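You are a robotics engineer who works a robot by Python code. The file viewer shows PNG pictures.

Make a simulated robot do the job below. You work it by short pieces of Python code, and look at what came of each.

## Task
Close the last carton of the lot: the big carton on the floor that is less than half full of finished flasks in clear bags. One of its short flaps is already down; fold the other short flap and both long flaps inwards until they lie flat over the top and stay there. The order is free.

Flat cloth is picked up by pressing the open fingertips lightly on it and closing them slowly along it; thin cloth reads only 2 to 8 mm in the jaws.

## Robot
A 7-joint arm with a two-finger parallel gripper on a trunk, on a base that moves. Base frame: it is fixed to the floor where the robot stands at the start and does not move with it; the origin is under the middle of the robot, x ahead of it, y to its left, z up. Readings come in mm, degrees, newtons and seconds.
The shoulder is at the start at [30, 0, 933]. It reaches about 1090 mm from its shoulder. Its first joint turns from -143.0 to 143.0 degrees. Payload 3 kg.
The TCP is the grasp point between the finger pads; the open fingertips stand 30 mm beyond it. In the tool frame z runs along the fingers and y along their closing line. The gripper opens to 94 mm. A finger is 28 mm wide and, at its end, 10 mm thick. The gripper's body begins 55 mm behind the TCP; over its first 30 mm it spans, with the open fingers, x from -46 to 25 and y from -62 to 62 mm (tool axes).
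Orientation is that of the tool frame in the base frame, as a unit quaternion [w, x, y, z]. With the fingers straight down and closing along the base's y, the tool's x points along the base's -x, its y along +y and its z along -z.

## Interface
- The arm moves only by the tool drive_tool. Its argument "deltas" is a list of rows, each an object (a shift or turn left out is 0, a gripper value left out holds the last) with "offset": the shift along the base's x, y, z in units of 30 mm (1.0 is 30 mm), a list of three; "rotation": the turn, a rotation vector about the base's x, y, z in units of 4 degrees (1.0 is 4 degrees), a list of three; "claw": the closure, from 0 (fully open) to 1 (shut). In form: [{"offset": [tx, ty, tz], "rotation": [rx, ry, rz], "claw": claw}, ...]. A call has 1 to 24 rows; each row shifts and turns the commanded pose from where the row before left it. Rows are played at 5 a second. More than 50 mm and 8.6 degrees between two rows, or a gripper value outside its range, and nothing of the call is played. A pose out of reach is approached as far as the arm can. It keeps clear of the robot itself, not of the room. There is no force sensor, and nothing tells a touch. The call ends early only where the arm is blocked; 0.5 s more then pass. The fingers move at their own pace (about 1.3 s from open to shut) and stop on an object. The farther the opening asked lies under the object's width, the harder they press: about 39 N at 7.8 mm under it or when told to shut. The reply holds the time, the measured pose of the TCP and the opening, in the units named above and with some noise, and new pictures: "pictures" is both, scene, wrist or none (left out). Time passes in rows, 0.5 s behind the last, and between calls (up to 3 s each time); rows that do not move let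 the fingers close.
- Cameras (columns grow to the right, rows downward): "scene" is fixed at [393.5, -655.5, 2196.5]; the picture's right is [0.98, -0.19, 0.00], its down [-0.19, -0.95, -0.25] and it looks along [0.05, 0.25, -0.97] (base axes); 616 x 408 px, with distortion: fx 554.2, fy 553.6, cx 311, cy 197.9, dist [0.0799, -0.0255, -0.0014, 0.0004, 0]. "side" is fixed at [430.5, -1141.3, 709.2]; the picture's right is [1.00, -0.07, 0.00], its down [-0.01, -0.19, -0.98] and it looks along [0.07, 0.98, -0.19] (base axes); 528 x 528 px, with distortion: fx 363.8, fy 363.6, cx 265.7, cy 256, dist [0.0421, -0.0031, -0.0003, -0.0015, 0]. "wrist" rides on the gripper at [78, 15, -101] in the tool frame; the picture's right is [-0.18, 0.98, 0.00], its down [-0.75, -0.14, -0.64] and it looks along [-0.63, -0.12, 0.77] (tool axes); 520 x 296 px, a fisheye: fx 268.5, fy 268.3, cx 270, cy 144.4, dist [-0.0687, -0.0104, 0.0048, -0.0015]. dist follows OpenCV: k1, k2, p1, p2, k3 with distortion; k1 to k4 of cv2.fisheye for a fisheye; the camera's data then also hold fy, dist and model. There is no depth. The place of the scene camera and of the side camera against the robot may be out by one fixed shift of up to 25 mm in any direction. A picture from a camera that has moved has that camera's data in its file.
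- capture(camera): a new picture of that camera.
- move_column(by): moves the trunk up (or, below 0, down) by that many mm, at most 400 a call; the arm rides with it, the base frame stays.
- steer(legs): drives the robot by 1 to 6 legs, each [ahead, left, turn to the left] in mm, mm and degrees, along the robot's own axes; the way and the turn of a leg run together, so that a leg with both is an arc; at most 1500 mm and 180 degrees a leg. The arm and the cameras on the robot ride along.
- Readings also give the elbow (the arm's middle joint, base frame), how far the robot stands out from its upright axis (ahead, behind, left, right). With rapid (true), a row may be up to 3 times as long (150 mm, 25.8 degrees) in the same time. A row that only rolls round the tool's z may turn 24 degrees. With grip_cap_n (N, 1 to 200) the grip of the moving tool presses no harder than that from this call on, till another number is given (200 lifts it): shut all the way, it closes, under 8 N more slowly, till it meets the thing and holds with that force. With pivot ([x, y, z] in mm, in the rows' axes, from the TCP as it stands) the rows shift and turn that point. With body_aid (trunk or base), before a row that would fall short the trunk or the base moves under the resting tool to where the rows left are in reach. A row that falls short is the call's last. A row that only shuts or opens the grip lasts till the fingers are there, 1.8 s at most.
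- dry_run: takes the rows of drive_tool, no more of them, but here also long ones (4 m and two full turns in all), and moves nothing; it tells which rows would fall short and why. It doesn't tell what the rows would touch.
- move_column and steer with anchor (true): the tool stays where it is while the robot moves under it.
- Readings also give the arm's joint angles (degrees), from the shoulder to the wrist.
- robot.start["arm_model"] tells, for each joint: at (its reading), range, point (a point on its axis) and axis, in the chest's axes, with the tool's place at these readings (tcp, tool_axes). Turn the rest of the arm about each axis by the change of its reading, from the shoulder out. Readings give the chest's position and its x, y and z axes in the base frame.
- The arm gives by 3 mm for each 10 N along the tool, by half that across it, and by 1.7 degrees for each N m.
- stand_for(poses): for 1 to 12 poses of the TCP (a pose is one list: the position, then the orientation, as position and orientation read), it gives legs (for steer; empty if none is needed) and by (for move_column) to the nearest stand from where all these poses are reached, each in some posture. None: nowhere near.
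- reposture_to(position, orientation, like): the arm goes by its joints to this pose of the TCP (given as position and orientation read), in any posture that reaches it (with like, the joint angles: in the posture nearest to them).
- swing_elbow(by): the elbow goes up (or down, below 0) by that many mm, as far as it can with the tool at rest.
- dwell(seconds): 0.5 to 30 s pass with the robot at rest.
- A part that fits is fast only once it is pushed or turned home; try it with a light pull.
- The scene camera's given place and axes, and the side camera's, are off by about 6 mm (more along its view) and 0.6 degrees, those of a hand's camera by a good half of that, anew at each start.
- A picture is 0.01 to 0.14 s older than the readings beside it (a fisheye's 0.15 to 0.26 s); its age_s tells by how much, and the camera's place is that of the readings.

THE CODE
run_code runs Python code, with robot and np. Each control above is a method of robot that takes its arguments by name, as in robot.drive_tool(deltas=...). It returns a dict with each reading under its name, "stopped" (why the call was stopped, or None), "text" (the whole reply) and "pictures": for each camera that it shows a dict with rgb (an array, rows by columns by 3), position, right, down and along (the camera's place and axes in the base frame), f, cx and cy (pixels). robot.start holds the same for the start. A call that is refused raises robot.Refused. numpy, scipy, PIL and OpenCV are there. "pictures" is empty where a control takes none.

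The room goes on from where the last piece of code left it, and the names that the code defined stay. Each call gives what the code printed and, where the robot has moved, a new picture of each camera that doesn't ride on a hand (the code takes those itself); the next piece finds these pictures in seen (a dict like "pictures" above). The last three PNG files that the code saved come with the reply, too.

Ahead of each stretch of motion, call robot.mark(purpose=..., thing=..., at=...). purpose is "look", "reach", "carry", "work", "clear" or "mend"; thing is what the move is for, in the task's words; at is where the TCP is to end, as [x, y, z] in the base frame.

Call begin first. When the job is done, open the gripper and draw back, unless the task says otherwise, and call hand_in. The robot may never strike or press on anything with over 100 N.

Request:
begin()

```text
The code runs in /workdir/runs/start0.
time: 0.0
position: [457.7, -392.5, 720.0]
orientation: [0.0, 0.0, 1.0, 0.0]
width: 94.0
joint angles: [42.6, 23.0, -0.1, 18.4, 0.2, 12.4, -42.6]
elbow: [368.6, -306.0, 1148.2]
trunk travel left (down, up): [-25.0, 365.0]
robot x, y, heading: [-1.2, -0.0, -0.0]
stands out: [525.0, 287.0, 262.0, 459.0]
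chest position: [2.2, -1.6, 1018.3]
chest axes: [[1.0, 0.0, -0.0023], [0.0, 1.0, 0.0023], [0.0023, -0.0023, 1.0]]
at 0 s; pictures: scene, side
```

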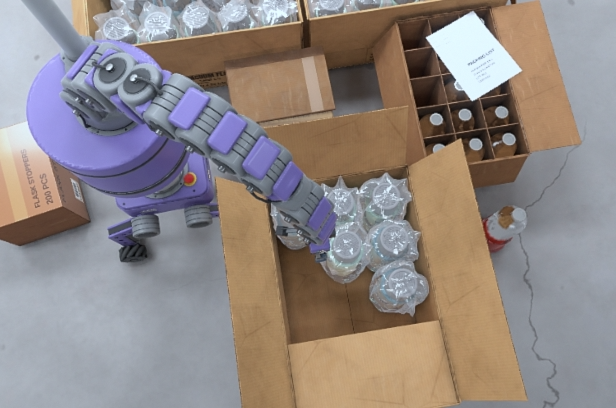

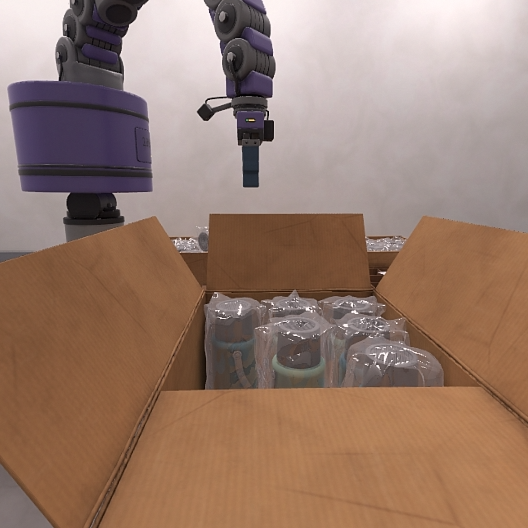

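```python
import numpy as np, cv2, json
from PIL import Image
print(robot.start.keys())
print(robot.start['arm_model'])
P=robot.start['pictures']
for k,v in P.items():
    print(k,{a:b for a,b in v.items() if a!='rgb'})
w=robot.capture(camera='wrist')
print(w['text'])
W=w['pictures']['wrist']
print({a:b for a,b in W.items() if a!='rgb'})
Image.fromarray(P['scene']['rgb']).resize((616*3,408*3),Image.LANCZOS).save('scene0.png')
Image.fromarray(P['side']['rgb']).resize((528*3,528*3),Image.LANCZOS).save('side0.png')
Image.fromarray(W['rgb']).resize((520*3,296*3),Image.LANCZOS).save('wrist0.png')
```

```text
dict_keys(['stopped', 'text', 'time', 'position', 'orientation', 'width', 'joint angles', 'elbow', 'trunk travel left (down, up)', 'robot x, y, heading', 'stands out', 'chest position', 'chest axes', 'pictures', 'arm_model'])
{'at': [42.63, 22.97, -0.11, 18.43, 0.19, 12.42, -42.58], 'range': [[-141.0, 141.0], [-24.0, 37.0], [-36.0, 36.0], [-17.0, 37.0], [-164.0, 164.0], [-39.0, 39.0], [-172.0, 172.0]], 'point': [[27.9, 2.1, -84.1], [83.1, -48.6, 111.4], [176.6, -134.6, 160.8], [364.0, -305.8, 132.5], [394.6, -333.9, 78.5], [454.4, -388.7, -98.0], [454.6, -388.9, -158.0]], 'axis': [[0.0023, -0.0023, -1.0], [2.0319, 2.2071, -0.0004], [0.5337, -0.4917, -1.8637], [2.6983, 2.9528, -0.0064], [0.4491, -0.4121, -0.7927], [2.0297, 2.2092, 0.0014], [0.0042, -0.0032, -1.0]], 'slides': [False, False, False, False, False, False, False], 'tcp': [455.2, -389.4, -293.0], 'tool_axes': [[-1.0, -0.0001, -0.0042], [-0.0001, 1.0, -0.0032], [0.0042, -0.0032, -1.0]]}
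scene {'position': array([ 393.5, -655.5, 2196.5]), 'right': array([ 0.9811, -0.1933,  0.    ]), 'down': array([-0.187 , -0.9492, -0.253 ]), 'along': array([ 0.0489,  0.2482, -0.9675]), 'f': 554.2, 'cx': 311.0, 'cy': 197.9, 'fy': 553.6, 'dist': array([ 0.0799, -0.0255, -0.0014,  0.0004,  0.    ]), 'model': 'radial', 'age_s': 0.022}
wrist {'position': array([ 382.5, -379.4,  820.5]), 'right': array([0.1836, 0.983 , 0.0029]), 'down': array([ 0.7528, -0.1425,  0.6425]), 'along': array([ 0.6321, -0.1158, -0.7662]), 'f': 268.5, 'cx': 270.0, 'cy': 144.4, 'fy': 268.3, 'dist': array([-0.0687, -0.0104,  0.0048, -0.0015]), 'model': 'fisheye', 'age_s': 0.158}
side {'position': array([  430.5, -1141.3,   709.2]), 'right': array([ 0.9975, -0.0712,  0.    ]), 'down': array([-0.0135, -0.1885, -0.982 ]), 'along': array([ 0.0699,  0.9795, -0.1889]), 'f': 363.8, 'cx': 265.7, 'cy': 256.0, 'fy': 363.6, 'dist': array([ 0.0421, -0.0031, -0.0003, -0.0015,  0.    ]), 'model': 'radial', 'age_s': 0.038}
taken
{'position': array([ 382.5, -379.4,  820.5]), 'right': array([0.1836, 0.983 , 0.0029]), 'down': array([ 0.7528, -0.1425,  0.6425]), 'along': array([ 0.6321, -0.1158, -0.7662]), 'f': 268.5, 'cx': 270.0, 'cy': 144.4, 'fy': 268.3, 'dist': array([-0.0687, -0.0104,  0.0048, -0.0015]), 'model': 'fisheye', 'age_s': 0.158}
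at 0 s; pictures: scene0.png, side0.png, wrist0.png
```

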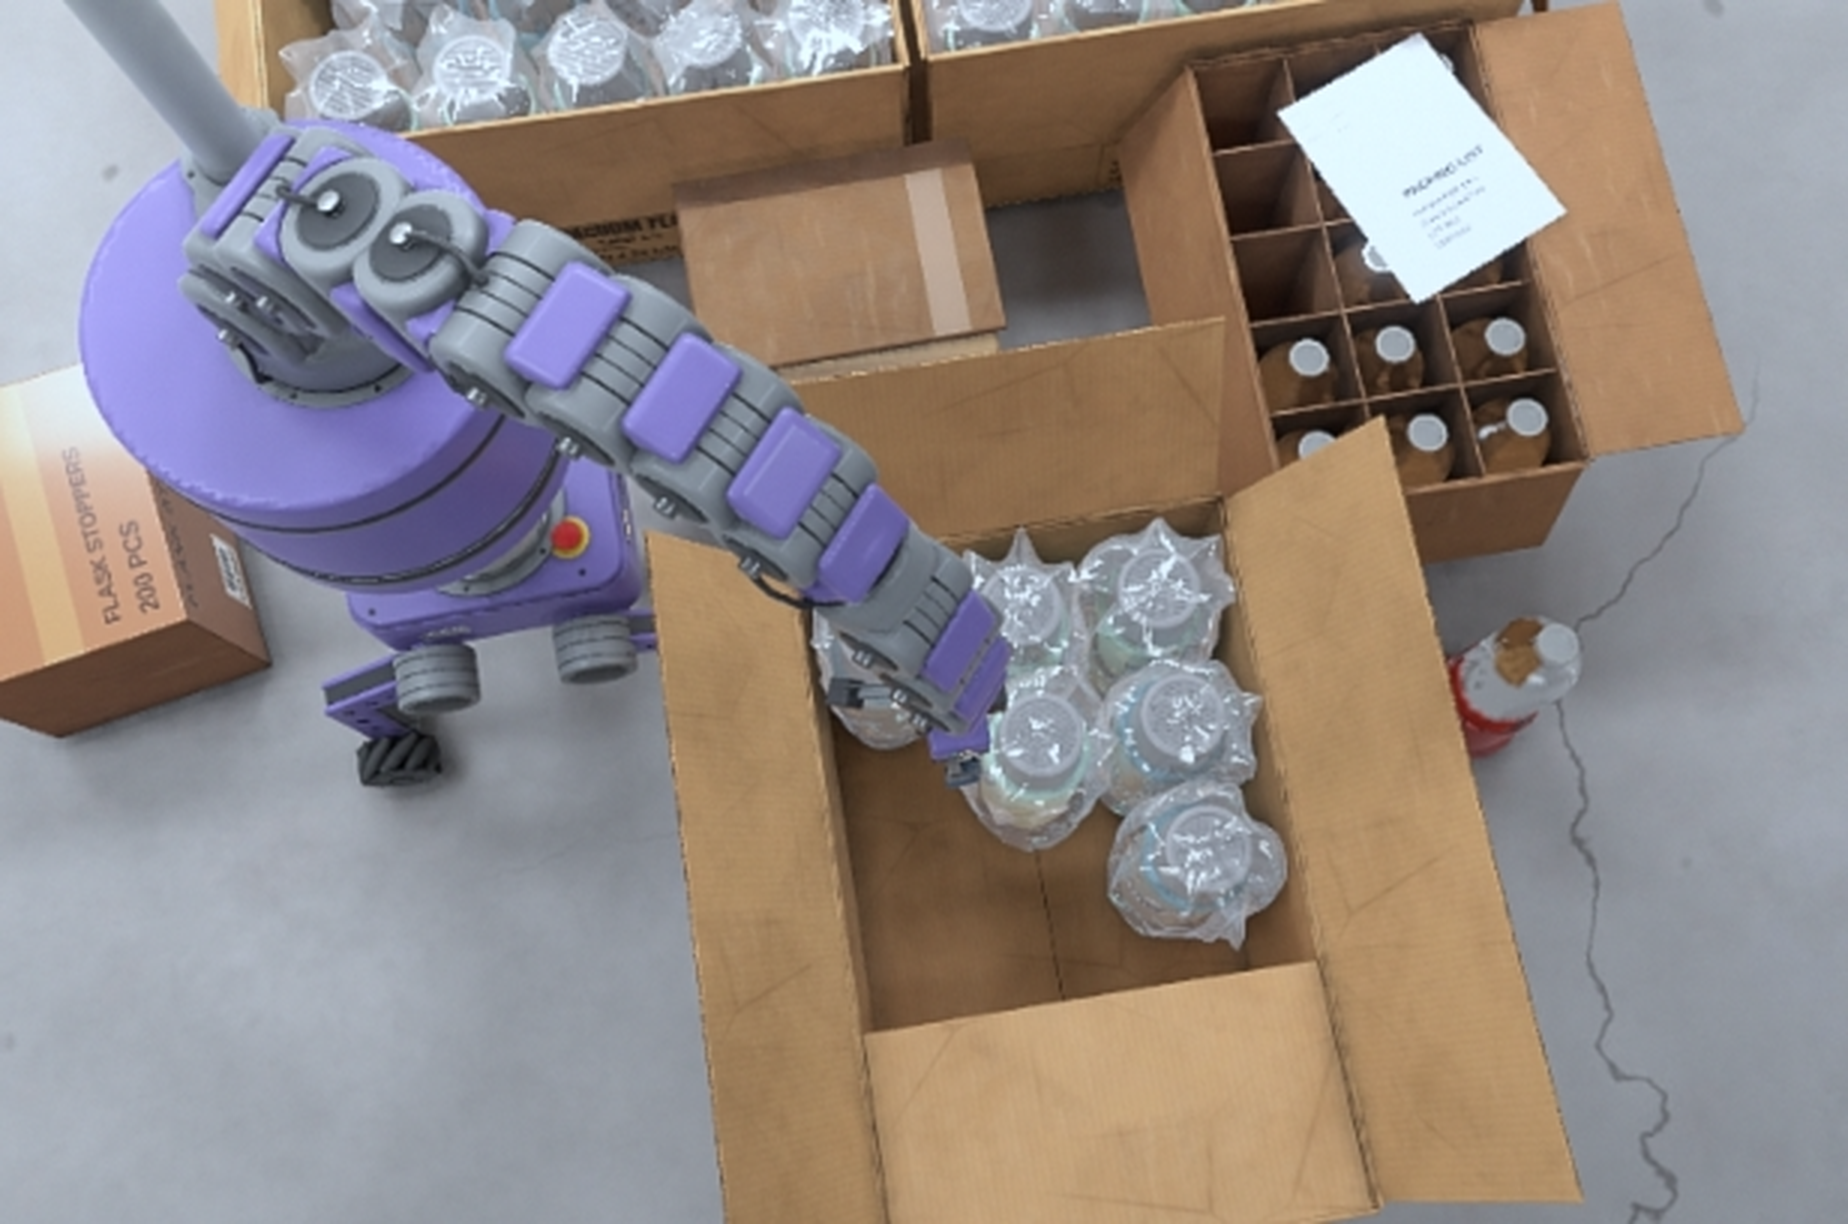

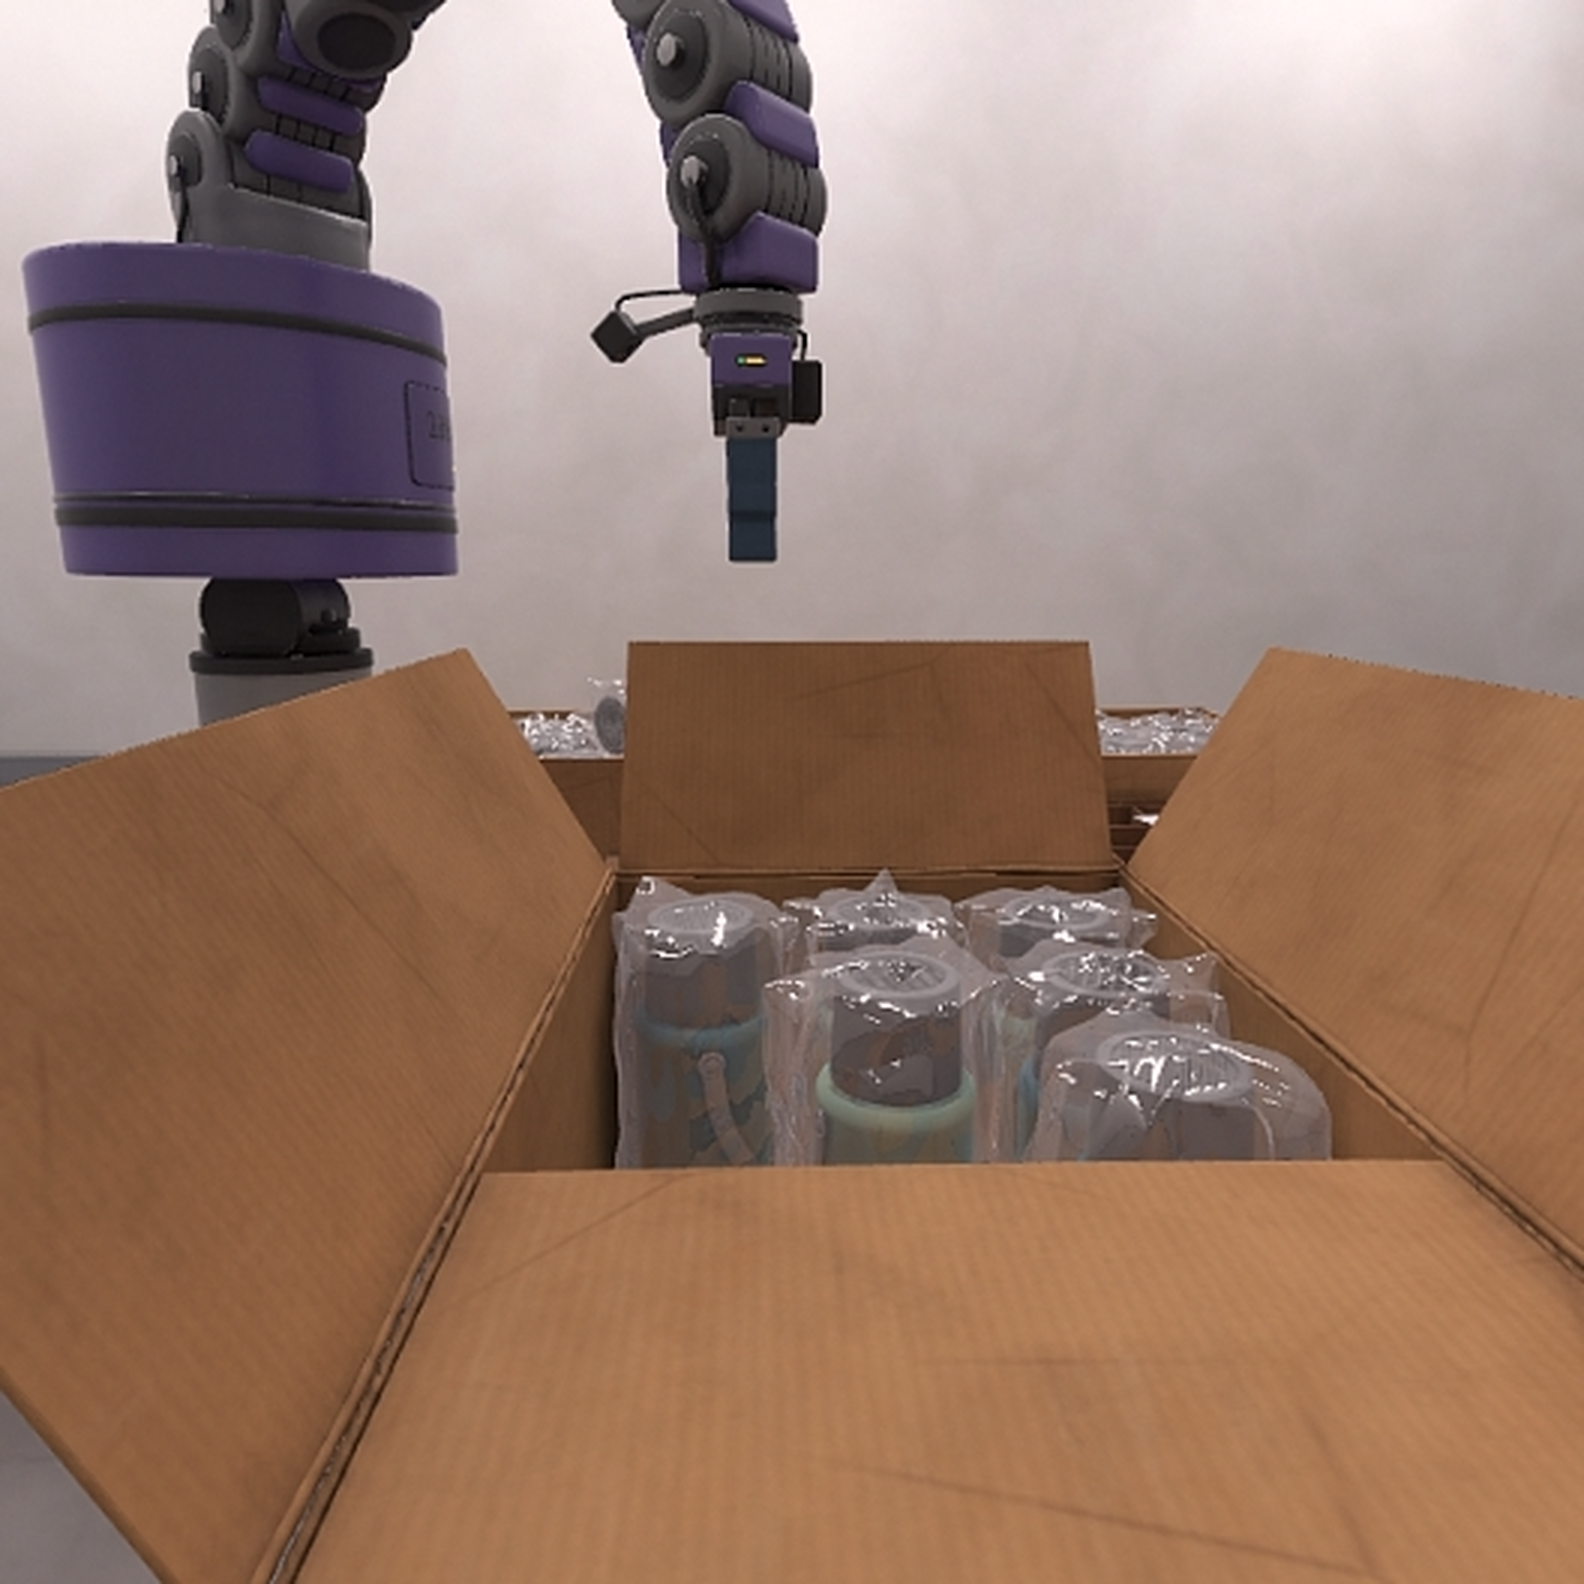

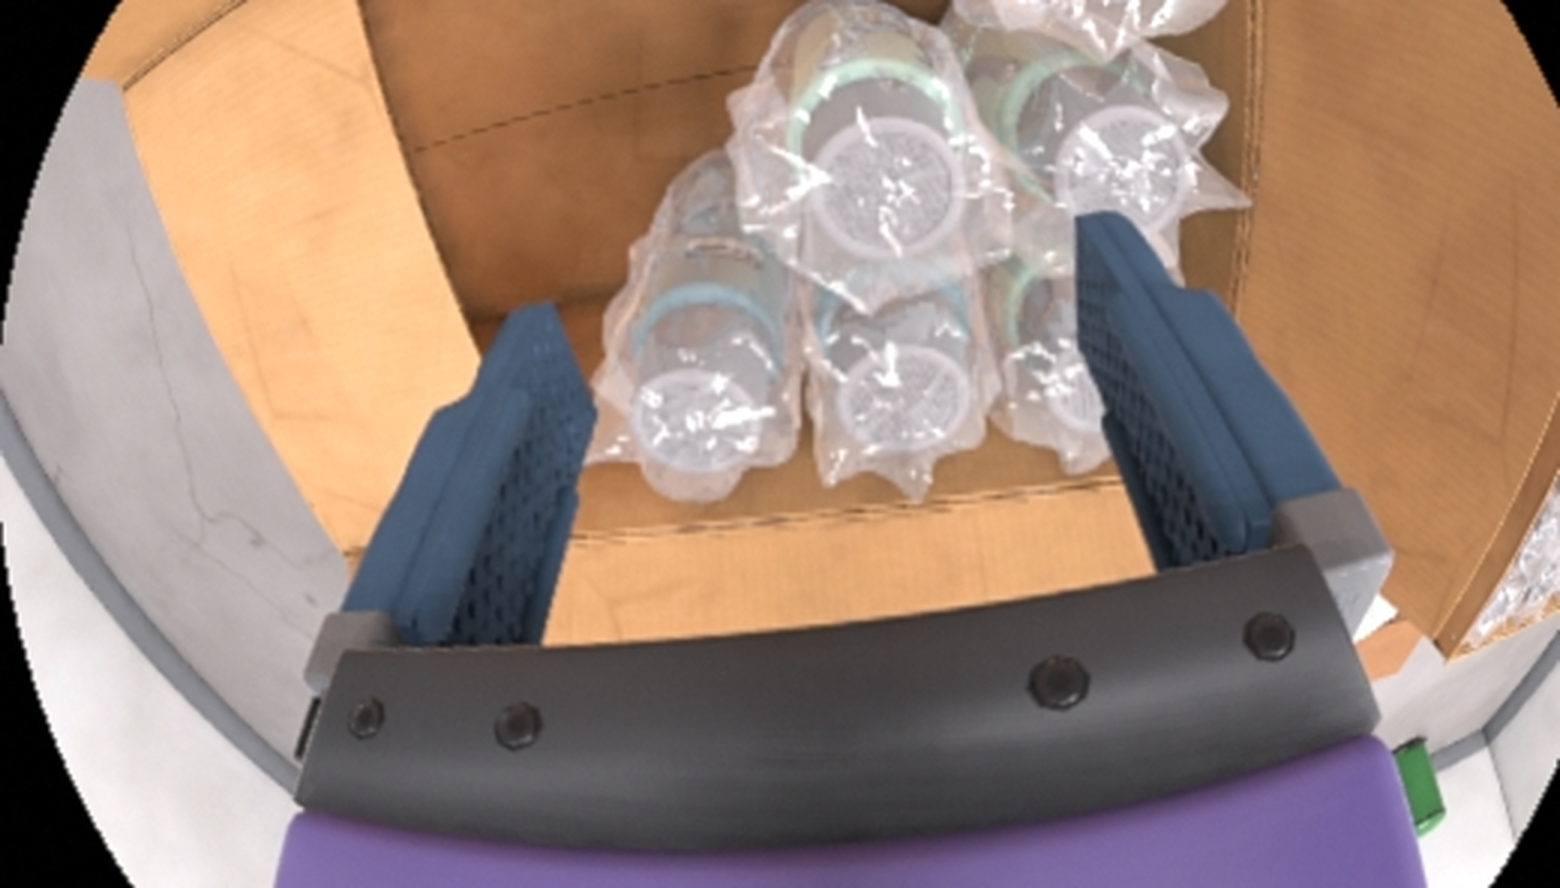

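```python
def ray(c,uv):
    K=np.array([[c['f'],0,c['cx']],[0,c['fy'],c['cy']],[0,0,1.]])
    p=np.array([[uv]],float)
    if c['model']=='fisheye':
        n=cv2.fisheye.undistortPoints(p,K,np.array(c['dist'],float))[0,0]
    else:
        n=cv2.undistortPoints(p,K,np.array(c['dist'],float))[0,0]
    d=n[0]*np.array(c['right'])+n[1]*np.array(c['down'])+np.array(c['along'])
    return np.array(c['position'],float),d/np.linalg.norm(d)
def proj(c,X):
    X=np.atleast_2d(np.array(X,float))-c['position']
    Q=np.stack([X@c['right'],X@c['down'],X@c['along']],1)
    K=np.array([[c['f'],0,c['cx']],[0,c['fy'],c['cy']],[0,0,1.]])
    if c['model']=='fisheye':
        r=np.hypot(Q[:,0],Q[:,1]); th=np.arctan2(r,Q[:,2]); k=c['dist']
        td=th*(1+k[0]*th**2+k[1]*th**4+k[2]*th**6+k[3]*th**8)
        return np.stack([c['f']*td*Q[:,0]/r+c['cx'],c['fy']*td*Q[:,1]/r+c['cy']],1)
    return cv2.projectPoints(Q,np.zeros(3),np.zeros(3),K,np.array(c['dist'],float))[0][:,0]
def tri(*rs):
    A=np.zeros((3,3));b=np.zeros(3)
    for o,d in rs:
        M=np.eye(3)-np.outer(d,d);A+=M;b+=M@o
    X=np.linalg.solve(A,b)
    return X,[round(float(np.linalg.norm(np.cross(X-o,d))),1) for o,d in rs]
def u3(p,s=3): return ((p[0]+.5)/s-.5,(p[1]+.5)/s-.5)
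def onz(r,z): o,d=r; return o+d*(z-o[2])/d[2]
S=P['scene'];D=P['side']
pts={'farTopR':((1223,318),(1088,642)),'farHingeR':((1223,497),(1118,868)),'rightTopFar':((1383,415),(1272,648)),
'leftTopFar':((647,533),(467,648)),'nearFreeL':((866,1034),(485,1174)),'nearFreeR':((1316,962),(1441,1161))}
for k,(a,b) in pts.items():
    X,e=tri(ray(S,u3(a)),ray(D,u3(b)));print(k,X.round(),e)
print('tcp tips',proj(D,[[457.7,-392.5-52,690],[457.7,-392.5+52,690],[382.5,-379.4,820.5]])*3+1)
print(proj(S,[[457.7,-392.5-52,690],[457.7,-392.5+52,690],[382.5,-379.4,820.5]])*3+1)
print('near free R wrist',tri(ray(S,u3((1316,962))),ray(D,u3((1441,1161)))))
Image.fromarray(S['rgb'][190:290,250:350]).resize((1000,1000),Image.BICUBIC).save('a.png')
Image.fromarray(D['rgb'][90:200,190:300]).resize((1100,1100),Image.BICUBIC).save('b.png')
```

```text
farTopR [815. -23. 624.] [2.3, 2.3]
farHingeR [ 817. -149.  417.] [6.2, 6.2]
rightTopFar [ 944. -157.  628.] [3.6, 3.6]
leftTopFar [ 207. -138.  630.] [1.7, 1.7]
nearFreeL [ 319. -646.  417.] [4.9, 4.9]
nearFreeR [ 792. -660.  413.] [5.5, 5.5]
tcp tips [[762.34644618 589.82184116]
 [756.70026492 585.80326897]
 [642.45501057 385.27729944]]
[[958.42031395 780.148827  ]
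 [936.26722049 670.39721384]
 [857.74640788 699.29341951]]
near free R wrist (array([ 792.34053341, -660.41425855,  412.7610336 ]), [5.5, 5.5])
at 0 s; pictures: a.png, b.png
```

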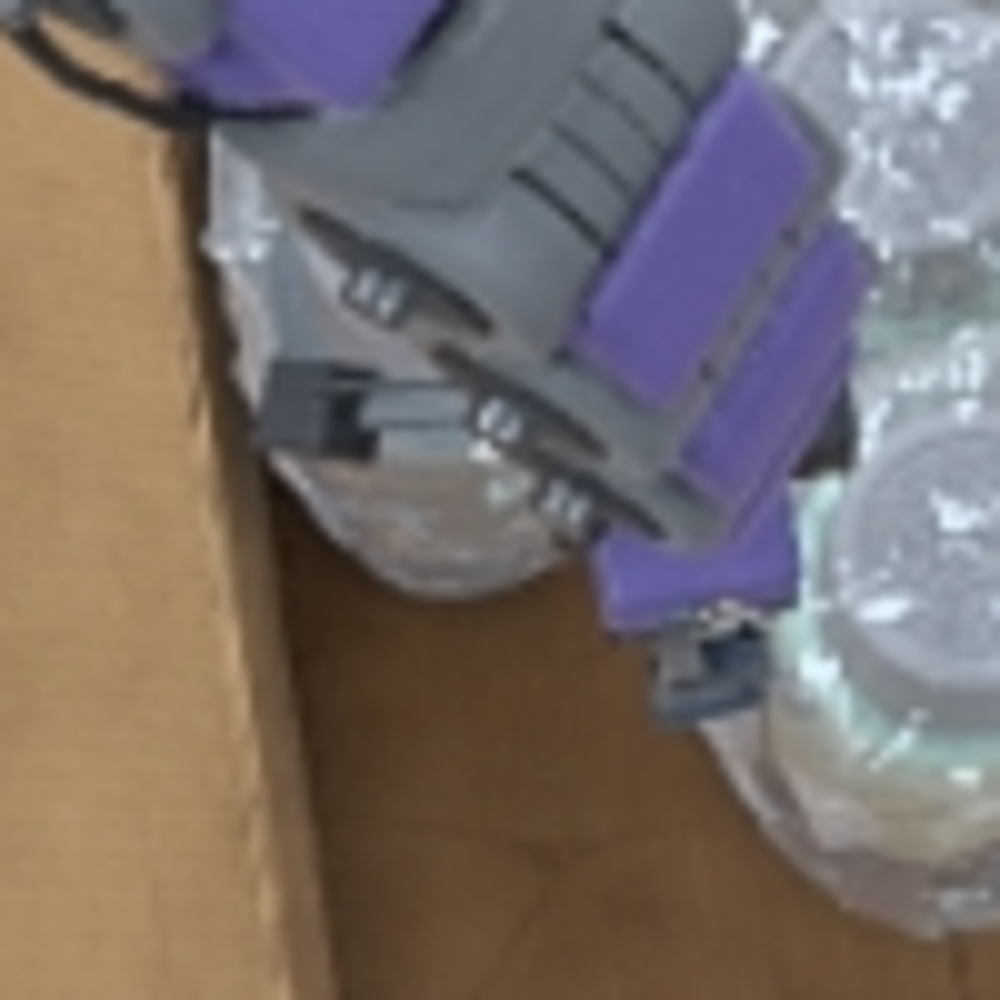

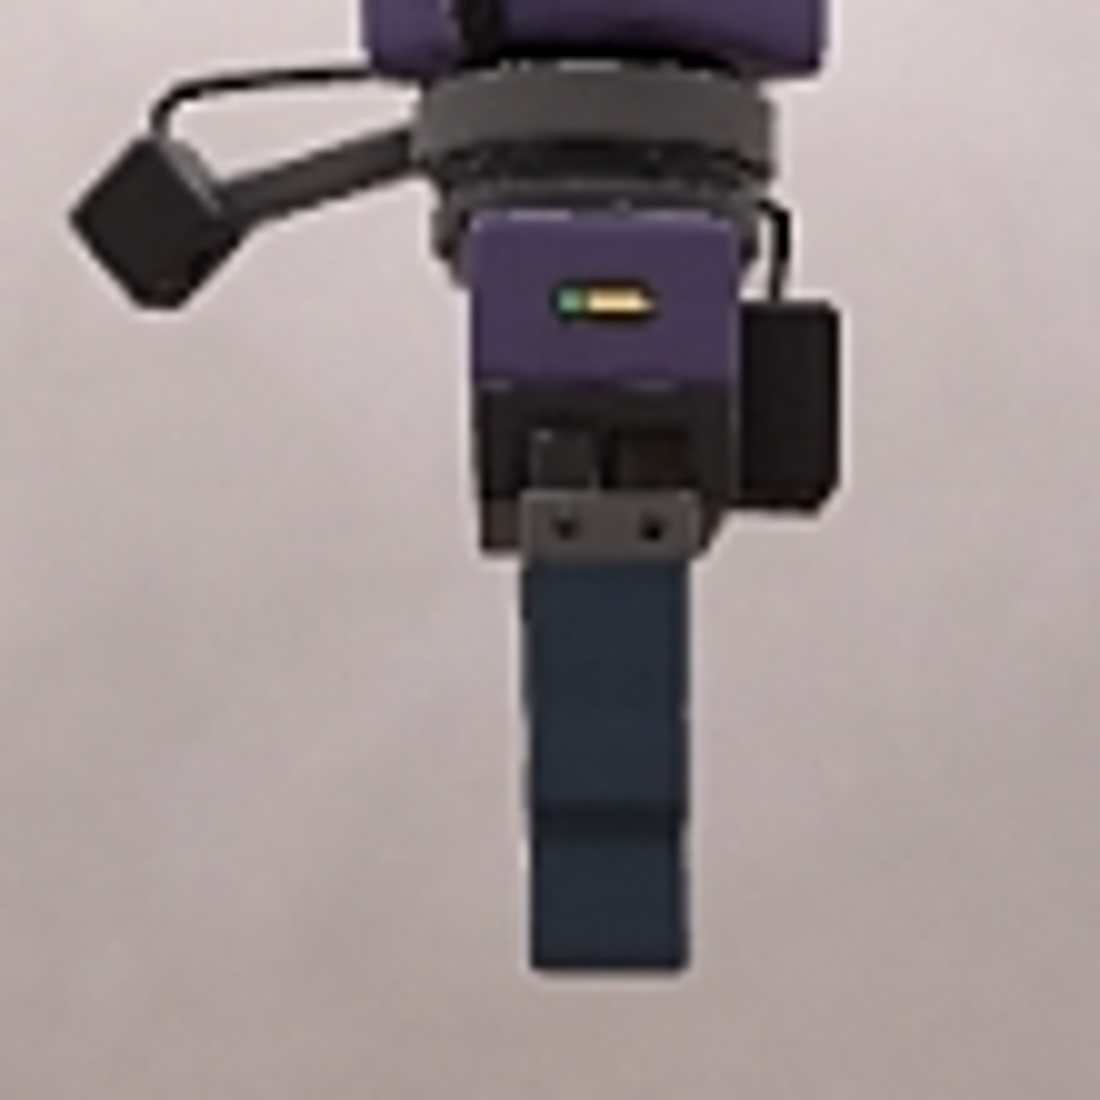

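```python
from scipy.optimize import least_squares
from scipy.spatial.transform import Rotation as R
def adj(c,dp,dr):
    c=dict(c);Rm=R.from_rotvec(np.radians(dr)).as_matrix()
    c['position']=np.array(c['position'])+dp
    for k in('right','down','along'): c[k]=Rm@np.array(c[k])
    return c
def model(p):
    cx,cy,yaw,Wd,L,H,F,aF,aN,aL,aR,Fs,dH=p
    Rz=R.from_euler('z',yaw,degrees=True).as_matrix()
    T=lambda x,y,z:Rz@np.array([x,y,z])+[cx,cy,0]
    s=lambda a:np.sin(np.radians(a));c=lambda a:np.cos(np.radians(a))
    m={};g=5
    # angles: 0 flat inward, 90 upright
    for sx,n in((-1,'L'),(1,'R')):
        m['hF'+n]=T(sx*(Wd/2-g),L/2,H);m['hN'+n]=T(sx*(Wd/2-g),-L/2,H)
        m['tF'+n]=T(sx*(Wd/2-g),L/2-Fs*c(aF),H+Fs*s(aF));m['tN'+n]=T(sx*(Wd/2-g),-L/2+Fs*c(aN),H+Fs*s(aN))
        a=aL if sx<0 else aR
        for sy,q in((1,'F'),(-1,'N')):
            m['h'+n+q]=T(sx*Wd/2,sy*(L/2-3),H+dH);m['t'+n+q]=T(sx*(Wd/2-F*c(a)),sy*(L/2-3),H+dH+F*s(a))
    return m
obsP=[('S','tFR',(1223,318)),('S','hFR',(1220,497)),('S','tRF',(1383,415)),('S','tLF',(647,533)),('S','tNL',(866,1034)),('S','tNR',(1316,962)),('S','tRN',(1583,1200)),('S','hRN',(1382,1203)),
('D','tFR',(1088,642)),('D','tFL',(629,642)),('D','hFL',(618,872)),('D','hFR',(1112,868)),('D','tRF',(1272,648)),('D','tLF',(467,648)),('D','tNL',(485,1174)),('D','tNR',(1441,1161)),
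('W','hNL',(125,92)),('W','hNR',(345,553)),('W','tFR',(1447,655))]
obsL=[('S',('tLF','tLN'),(725,1222)),('S',('tFL','tFR'),(800,383)),('S',('hFL','hFR'),(960,537)),('S',('hLF','hLN'),(885,1200)),('S',('hLF','hLN'),(815,700)),
('D',('tLF','tLN'),(2,790)),('D',('tRF','tRN'),(1580,697)),('D',('hLF','hLN'),(275,1580)),('D',('hRF','hRN'),(1580,1262)),('D',('hLN','tLN'),(2,1385)),('D',('hLN','tLN'),(170,1580)),
('W',('tNL','tNR'),(358,2)),('W',('tNL','tNR'),(412,165)),('W',('tNL','tNR'),(470,335)),('W',('hRF','hRN'),(600,538)),('W',('hRF','hRN'),(1100,484)),('W',('hFL','hFR'),(1257,5)),('W',('hFL','hFR'),(1240,290)),('W',('hLF','hLN'),(240,3)),('W',('tFL','tFR'),(1555,400))]
def cams(x):
    sh=x[13:16]
    return {'S':adj(S,sh+x[16:19],x[19:22]),'D':adj(D,sh+x[22:25],x[25:28]),'W':adj(W,x[28:31],x[31:34])}
def res(x):
    m=model(x[:13]);C=cams(x);r=[]
    for c,k,p in obsP: r+=list((proj(C[c],m[k])[0]-u3(p))/1.0)
    for c,(a,b),p in obsL:
        o,d=ray(C[c],u3(p));n=np.cross(m[a]-o,m[b]-o);n/=np.linalg.norm(n);r.append(d@n*C[c]['f'])
    r+=list((proj(C['D'],[457.7,-392.5-52,690])[0]-[190+61-.5,90+97.2-.5])/.5)
    r+=list((proj(C['S'],[457.7,-392.5-57,720])[0]-[250+71.2-.5,190+71.5-.5])/2)
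    r+=list(x[13:16]/14)+list(x[16:19]/4)+list(x[19:22]/.4)+list(x[22:25]/4)+list(x[25:28]/.4)+list(x[28:31]/2)+list(x[31:34]/.25)+[(x[12]-5)/3]
    return np.array(r)
x0=np.r_[570,-520,-2,490,750,400,245,120,0,120,120,245,5,np.zeros(21)]
f=least_squares(res,x0,loss='soft_l1');x=f.x
np.set_printoptions(suppress=True,precision=1,linewidth=150)
print(x[:13]);print(x[13:]);print(res(x))
M=model(x[:13]);C=cams(x)
for k,v in M.items():print(k,v)
def overlay(c,rgb,m,name,s=3):
    im=np.array(Image.fromarray(rgb).resize((rgb.shape[1]*s,rgb.shape[0]*s),Image.LANCZOS))
    for q in (['hFL','hFR','tFR','tFL'],['hNL','hNR','tNR','tNL'],['hLF','hLN','tLN','tLF'],['hRF','hRN','tRN','tRF']):
        for i in range(4):
            X=np.linspace(m[q[i]],m[q[(i+1)%4]],40);X=X[(X-c['position'])@c['along']>30]
            if len(X)>1: cv2.polylines(im,[np.clip((proj(c,X)+.5)*s-.5,-5000,5000).astype(np.int32)],False,(0,255,0),1)
    Image.fromarray(im).save(name)
overlay(C['S'],S['rgb'],M,'a.png');overlay(C['D'],D['rgb'],M,'b.png',2);overlay(C['W'],W['rgb'],M,'c.png')
```

```text
[ 562.3 -514.1   -2.   485.6  754.4  399.3  245.9  121.2   -1.   121.3  121.3  243.     0.8]
[  7.2   0.1 -14.9  -0.2   0.2   0.5   0.1   0.4  -0.1   0.8  -0.2  -1.4  -0.1  -0.1   0.2   0.2   0.2  -2.5  -0.2   0.2  -0. ]
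[ 0.5 -0.  -1.   0.3 -0.1 -0.4 -0.3 -1.1  0.1 -0.1  0.5 -0.9  0.2  1.5 -1.1  0.1 -0.2 -0.2  0.  -0.1  0.5 -0.4  0.8 -0.3 -0.2 -0.1 -0.9  0.2  0.1
 -0.1  0.1 -0.1 -0.   1.  -0.4 -0.4 -4.7 -5.5  1.4 -0.3 -0.5  0.  -0.7 -0.4 -1.1  0.1  0.2  0.2 -0.   0.9 -0.8  1.3  0.5  0.5  0.3  0.  -0.5 -0.2
  0.1  0.5  0.  -0.3  0.5  0.  -1.1 -0.1  0.   0.1  0.4  0.9 -0.3  0.2 -0.  -0.4 -0.2 -0.2  0.4  0.1  0.1 -1.2 -0.8  0.8 -0.2 -1.4]
hFL [ 337.9 -128.7  399.3]
hNL [ 311.3 -882.7  399.3]
tFL [342.4  -2.7 607. ]
tNL [ 319.8 -639.9  395.2]
hLF [ 332.8 -131.5  400.1]
tLF [ 205.3 -127.   610.3]
hLN [ 306.4 -879.5  400.1]
tLN [ 178.9 -875.   610.3]
hFR [ 813.3 -145.5  399.3]
hNR [ 786.6 -899.5  399.3]
tFR [817.7 -19.5 607. ]
tNR [ 795.2 -656.7  395.2]
hRF [ 818.1 -148.7  400.1]
tRF [ 945.8 -153.2  610.2]
hRN [ 791.7 -896.6  400.1]
tRN [ 919.4 -901.2  610.2]
at 0 s; pictures: a.png, b.png, c.png
```

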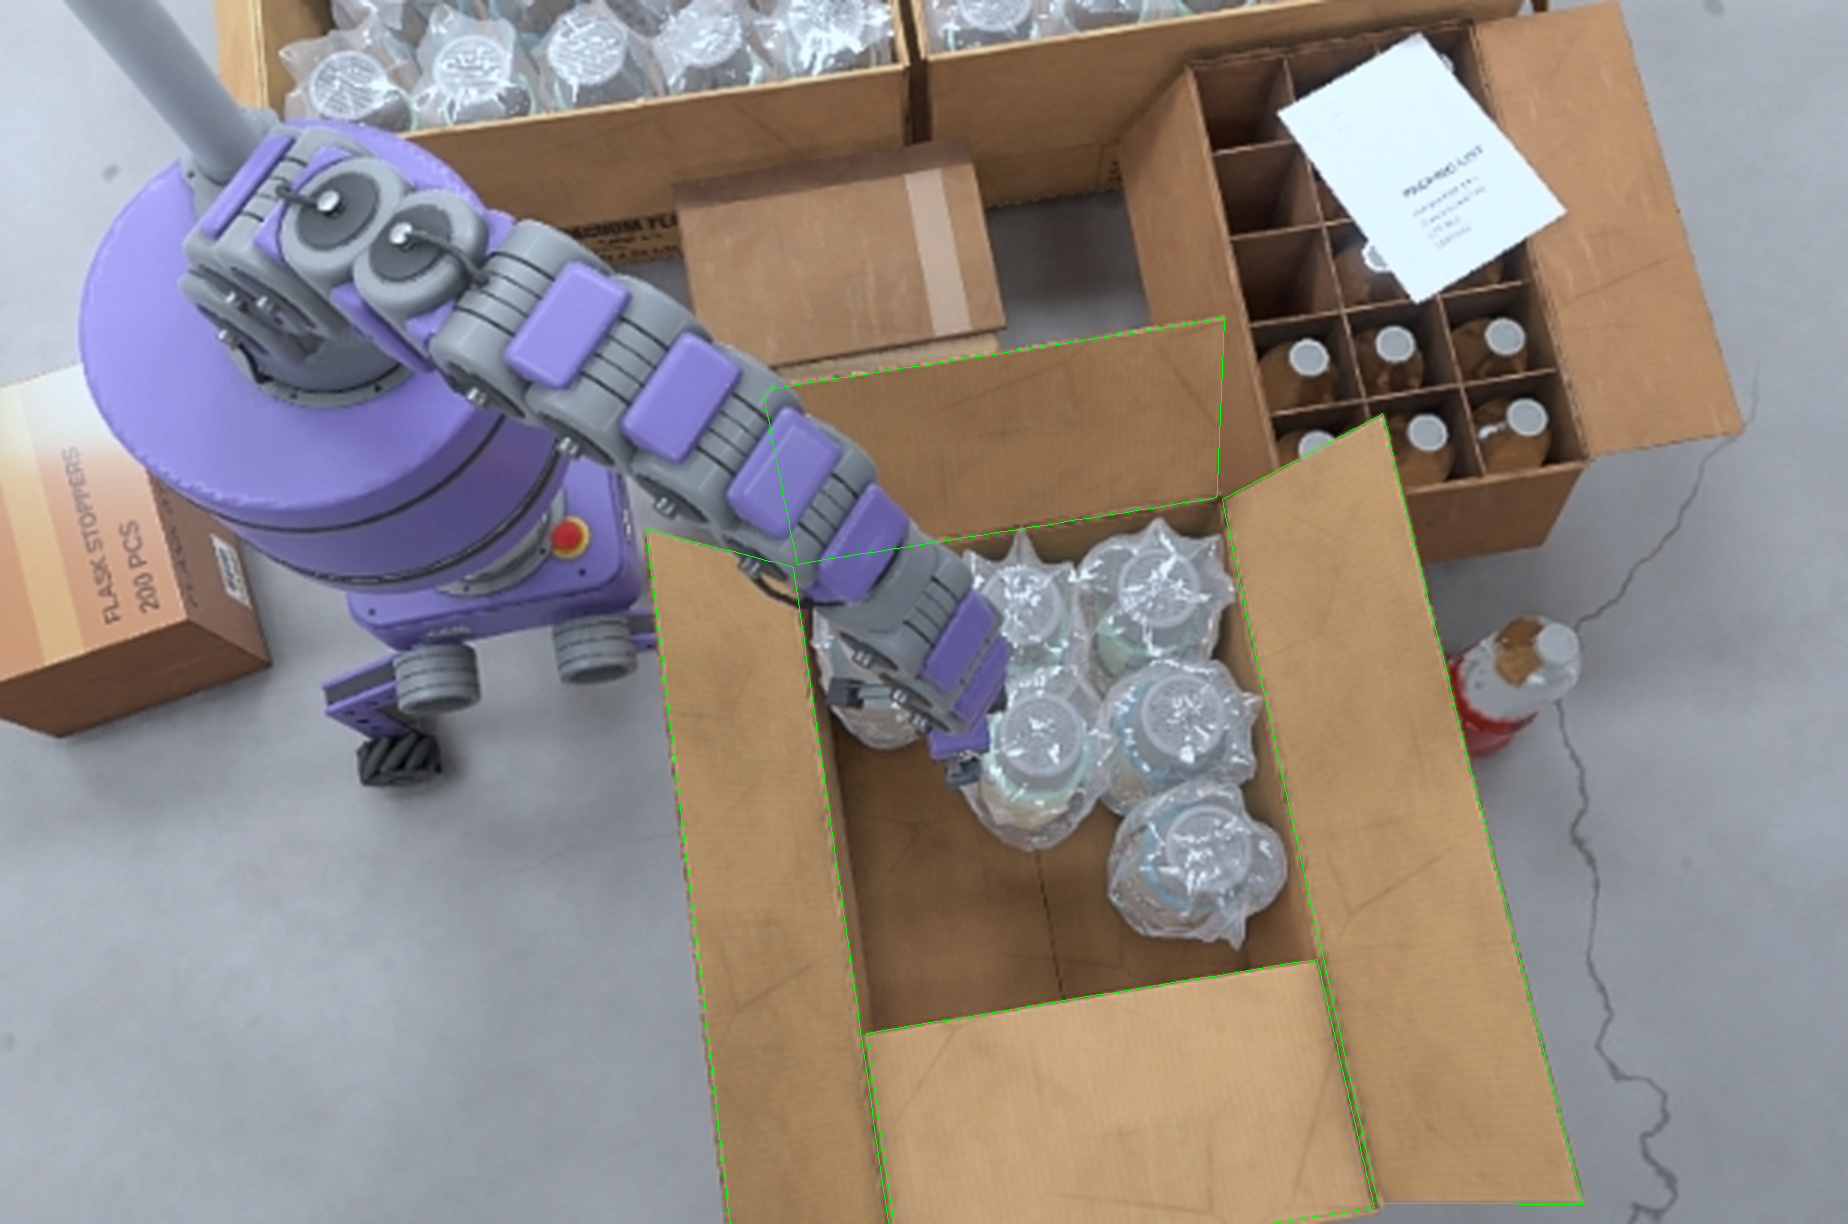

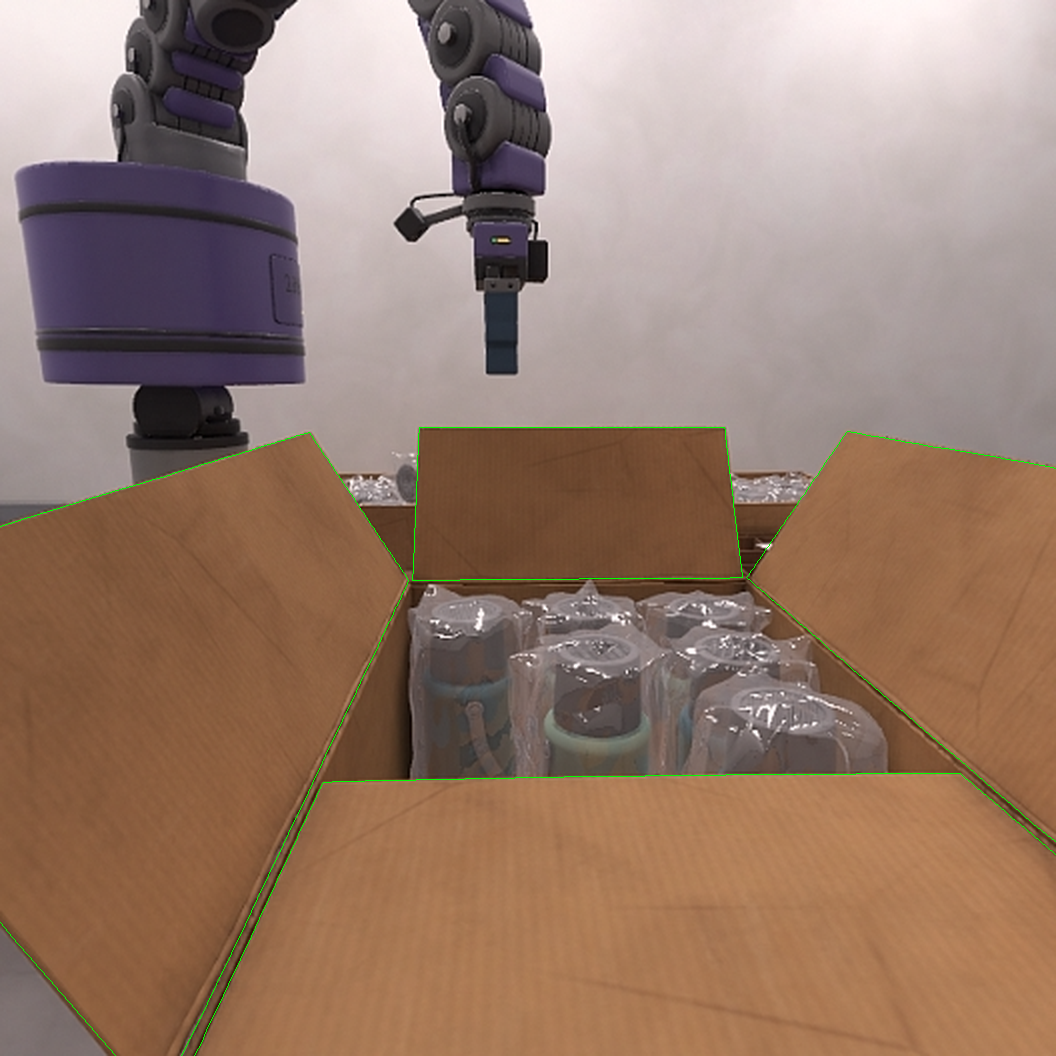

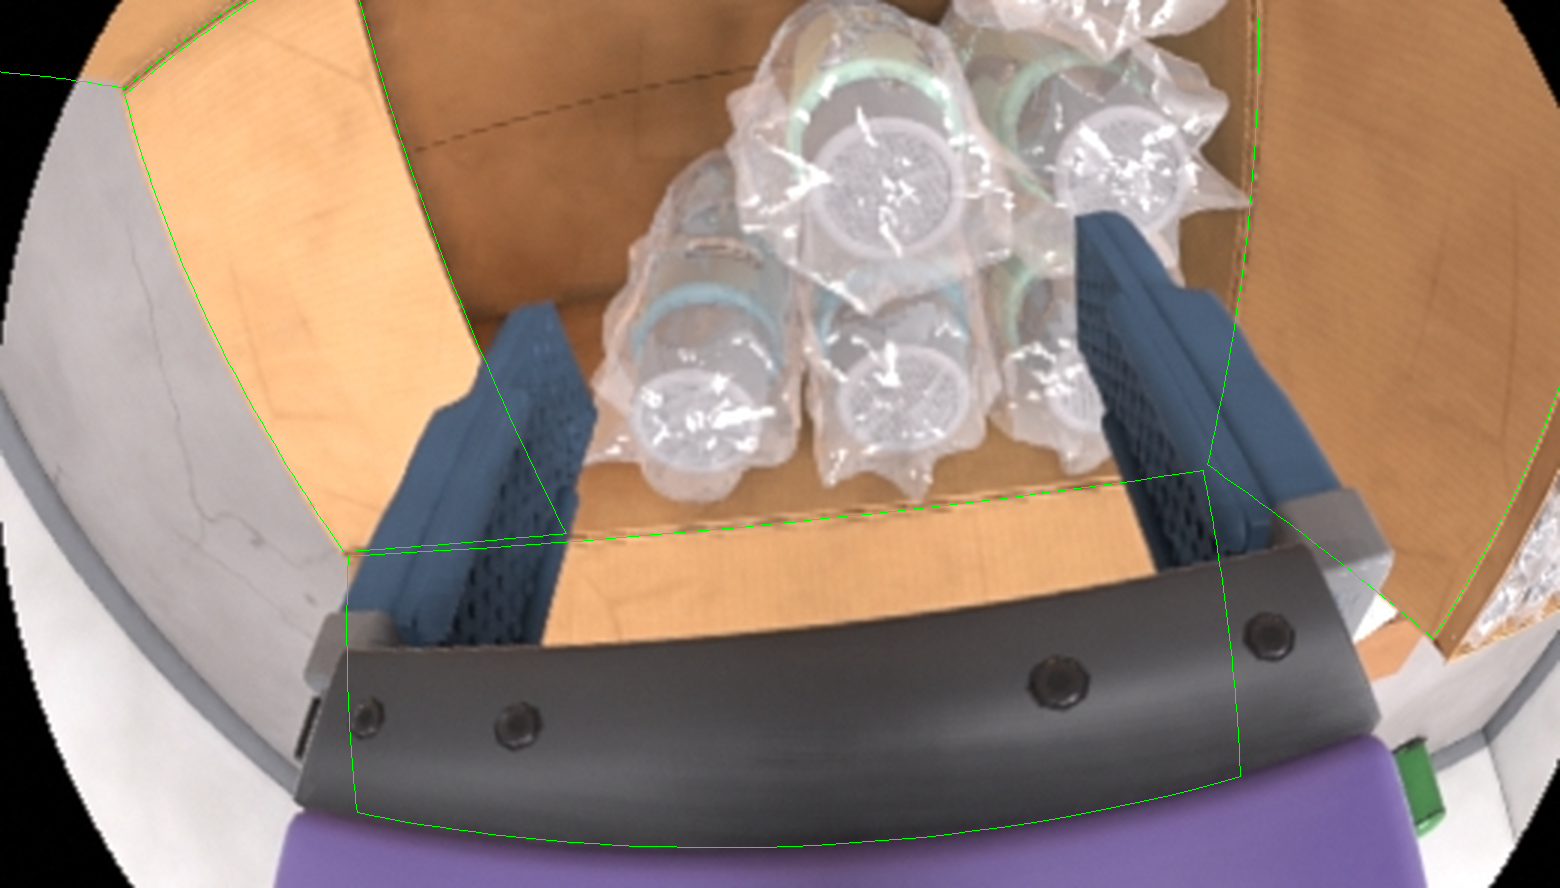

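```python
def q2R(q): return R.from_quat([q[1],q[2],q[3],q[0]])
def R2q(r): q=r.as_quat(); return [float(q[3]),float(q[0]),float(q[1]),float(q[2])]
cur=robot.start
R0=q2R([0,0,1,0])
def dr(p,r=R0):
    dp=(np.array(p)-cur['position'])/30; rv=np.degrees((r*q2R(cur['orientation']).inv()).as_rotvec())/4
    return robot.dry_run(deltas=[{'offset':dp.tolist(),'rotation':rv.tolist()}])
for p in ([560,30,600],[450,30,600],[450,-340,430],[160,-450,600],[520,-400,435],[960,-200,600]):
    o=dr(p);print(p,o['text'],'\n')
print(o.keys())
for p in ([960,-500,600],[600,-500,435],[520,-500,435],[560,-340,430]):
    print(p,robot.stand_for(poses=[list(p)+[0,0,1,0]])['text'])
```

```text
[560, 30, 600] every row is in reach 

[450, 30, 600] every row is in reach 

[450, -340, 430] would fall short: row 1 (row 1: joint 2 at its end (1 is at the shoulder); short by 5.0 mm and 0.0 degrees; no clear posture reaches the last pose from here; it does with the base 100.0 mm ahead and 0.0 to the left; it does with the tool turned by [-15.0, 0.0, 0.0] degrees about the base axes; with body_aid the robot looks for a place from which the rows are in reach) 

[160, -450, 600] every row is in reach 

[520, -400, 435] would fall short: row 1 (row 1: joint 2 at its end (1 is at the shoulder); short by 64.0 mm and 0.0 degrees; no clear posture reaches the last pose from here; it does with the base 71.0 mm ahead and -71.0 to the left; with body_aid the robot looks for a place from which the rows are in reach) 

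[960, -200, 600] would fall short: row 1 (row 1: joint 2 at its end (1 is at the shoulder); short by 309.0 mm and 0.0 degrees; no clear posture reaches the last pose from here; it does with the base 300.0 mm ahead and 0.0 to the left; with body_aid the robot looks for a place from which the rows are in reach) 

dict_keys(['stopped', 'text', 'would fall short', 'pictures'])
[960, -500, 600] legs: [[1125.0, -975.0, 0.0]]
by: 0.0
[600, -500, 435] legs: [[75.0, -375.0, 0.0], [0.0, 0.0, -90.0]]
by: 0.0
[520, -500, 435] legs: [[75.0, -150.0, 0.0], [0.0, 0.0, -15.0]]
by: 0.0
[560, -340, 430] legs: [[75.0, -150.0, 0.0], [0.0, 0.0, -15.0]]
by: 0.0
at 0 s; pictures: scene, side
```

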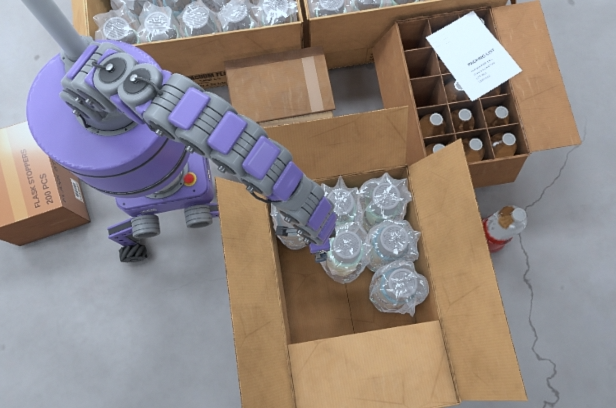

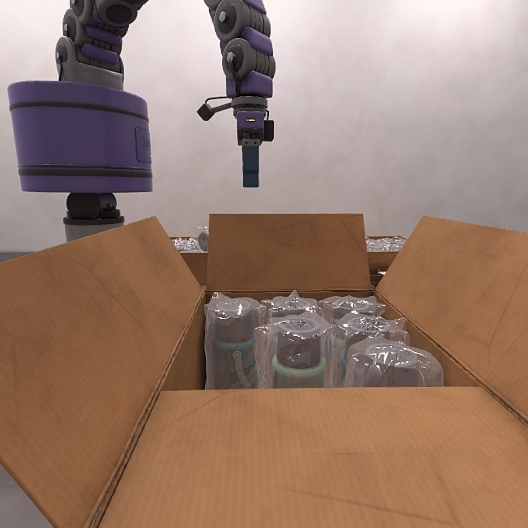

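```python
Sc=C['S']
def fl(p,z): return onz(ray(Sc,u3(p)),z).round()
for n,p,z in [('rear wheel L',(360,770),40),('rear wheel R',(442,760),40),('rear wheel out',(400,785),40),('leg',(325,700),120),('hip rear',(437,705),200),('hip front',(597,680),200),('body FR',(640,560),250),('body RR',(350,610),250),
 ('stoppers bottom corner',(270,665),0),('stoppers bottom corner2',(58,738),0),('bottle base',(1485,735),0),('bottle cap',(1557,645),280),('small carton',(1004,326),250),('small carton',(700,370),250),
 ('crate bottom',(1545,545),0),('crate flap',(1745,428),300),('big carton bottom',(1000,205),0),('big carton bottom',(640,262),0),('drum left',(80,330),960),('drum',(300,505),960)]:
    print(n,fl(p,z))
Dc=C['D']
def ony(r,y): o,d=r; return o+d*(y-o[1])/d[1]
for n,p in [('drum bottom L',(66,573)),('drum bottom R',(457,573)),('drum top L',(22,262)),('col L',(195,690)),('col R',(372,690))]:
    print(n,ony(ray(Dc,u3(p)),0).round())
Image.fromarray(S['rgb'][130:290,70:250]).resize((180*7,160*7),Image.BICUBIC).save('a.png')
for p in ([960,-200,600],[960,-400,600],[960,-800,600],[900,-800,600],[600,-800,435],[600,-250,435]):
    print(p,robot.stand_for(poses=[list(p)+[0,0,1,0]])['text'].replace('\n',' '))
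```

```text
rear wheel L [-274. -184.   40.]
rear wheel R [-170. -192.   40.]
rear wheel out [-226. -214.   40.]
leg [-282. -105.  120.]
hip rear [-126. -159.  200.]
hip front [  67. -166.  200.]
body FR [147. -42. 250.]
body RR [-199.  -37.  250.]
stoppers bottom corner [-387.  -11.    0.]
stoppers bottom corner2 [-663.  -55.    0.]
bottle base [1170. -420.    0.]
bottle cap [1181. -364.  280.]
small carton [641. 169. 250.]
small carton [258. 186. 250.]
crate bottom [1320. -185.    0.]
crate flap [1459. -157.  300.]
big carton bottom [704. 460.   0.]
big carton bottom [183. 474.   0.]
drum left [-156.    1.  960.]
drum [  -6. -174.  960.]
drum bottom L [-193.    0.  673.]
drum bottom R [173.   0. 676.]
drum top L [-193.    0.  951.]
col L [-88.   0. 559.]
col R [ 82.   0. 558.]
[960, -200, 600] legs: [[1125.0, -675.0, 0.0]] by: 0.0
[960, -400, 600] legs: [[1050.0, -900.0, 0.0], [0.0, 0.0, -15.0]] by: 0.0
[960, -800, 600] legs: [[375.0, -1200.0, 0.0]] by: 0.0
[900, -800, 600] legs: [[375.0, -1200.0, 0.0]] by: 0.0
[600, -800, 435] legs: [[75.0, -825.0, 0.0], [0.0, 0.0, 15.0]] by: 0.0
[600, -250, 435] legs: [[75.0, -150.0, 0.0], [0.0, 0.0, -15.0]] by: 0.0
at 0 s; pictures: scene, side, a.png
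```

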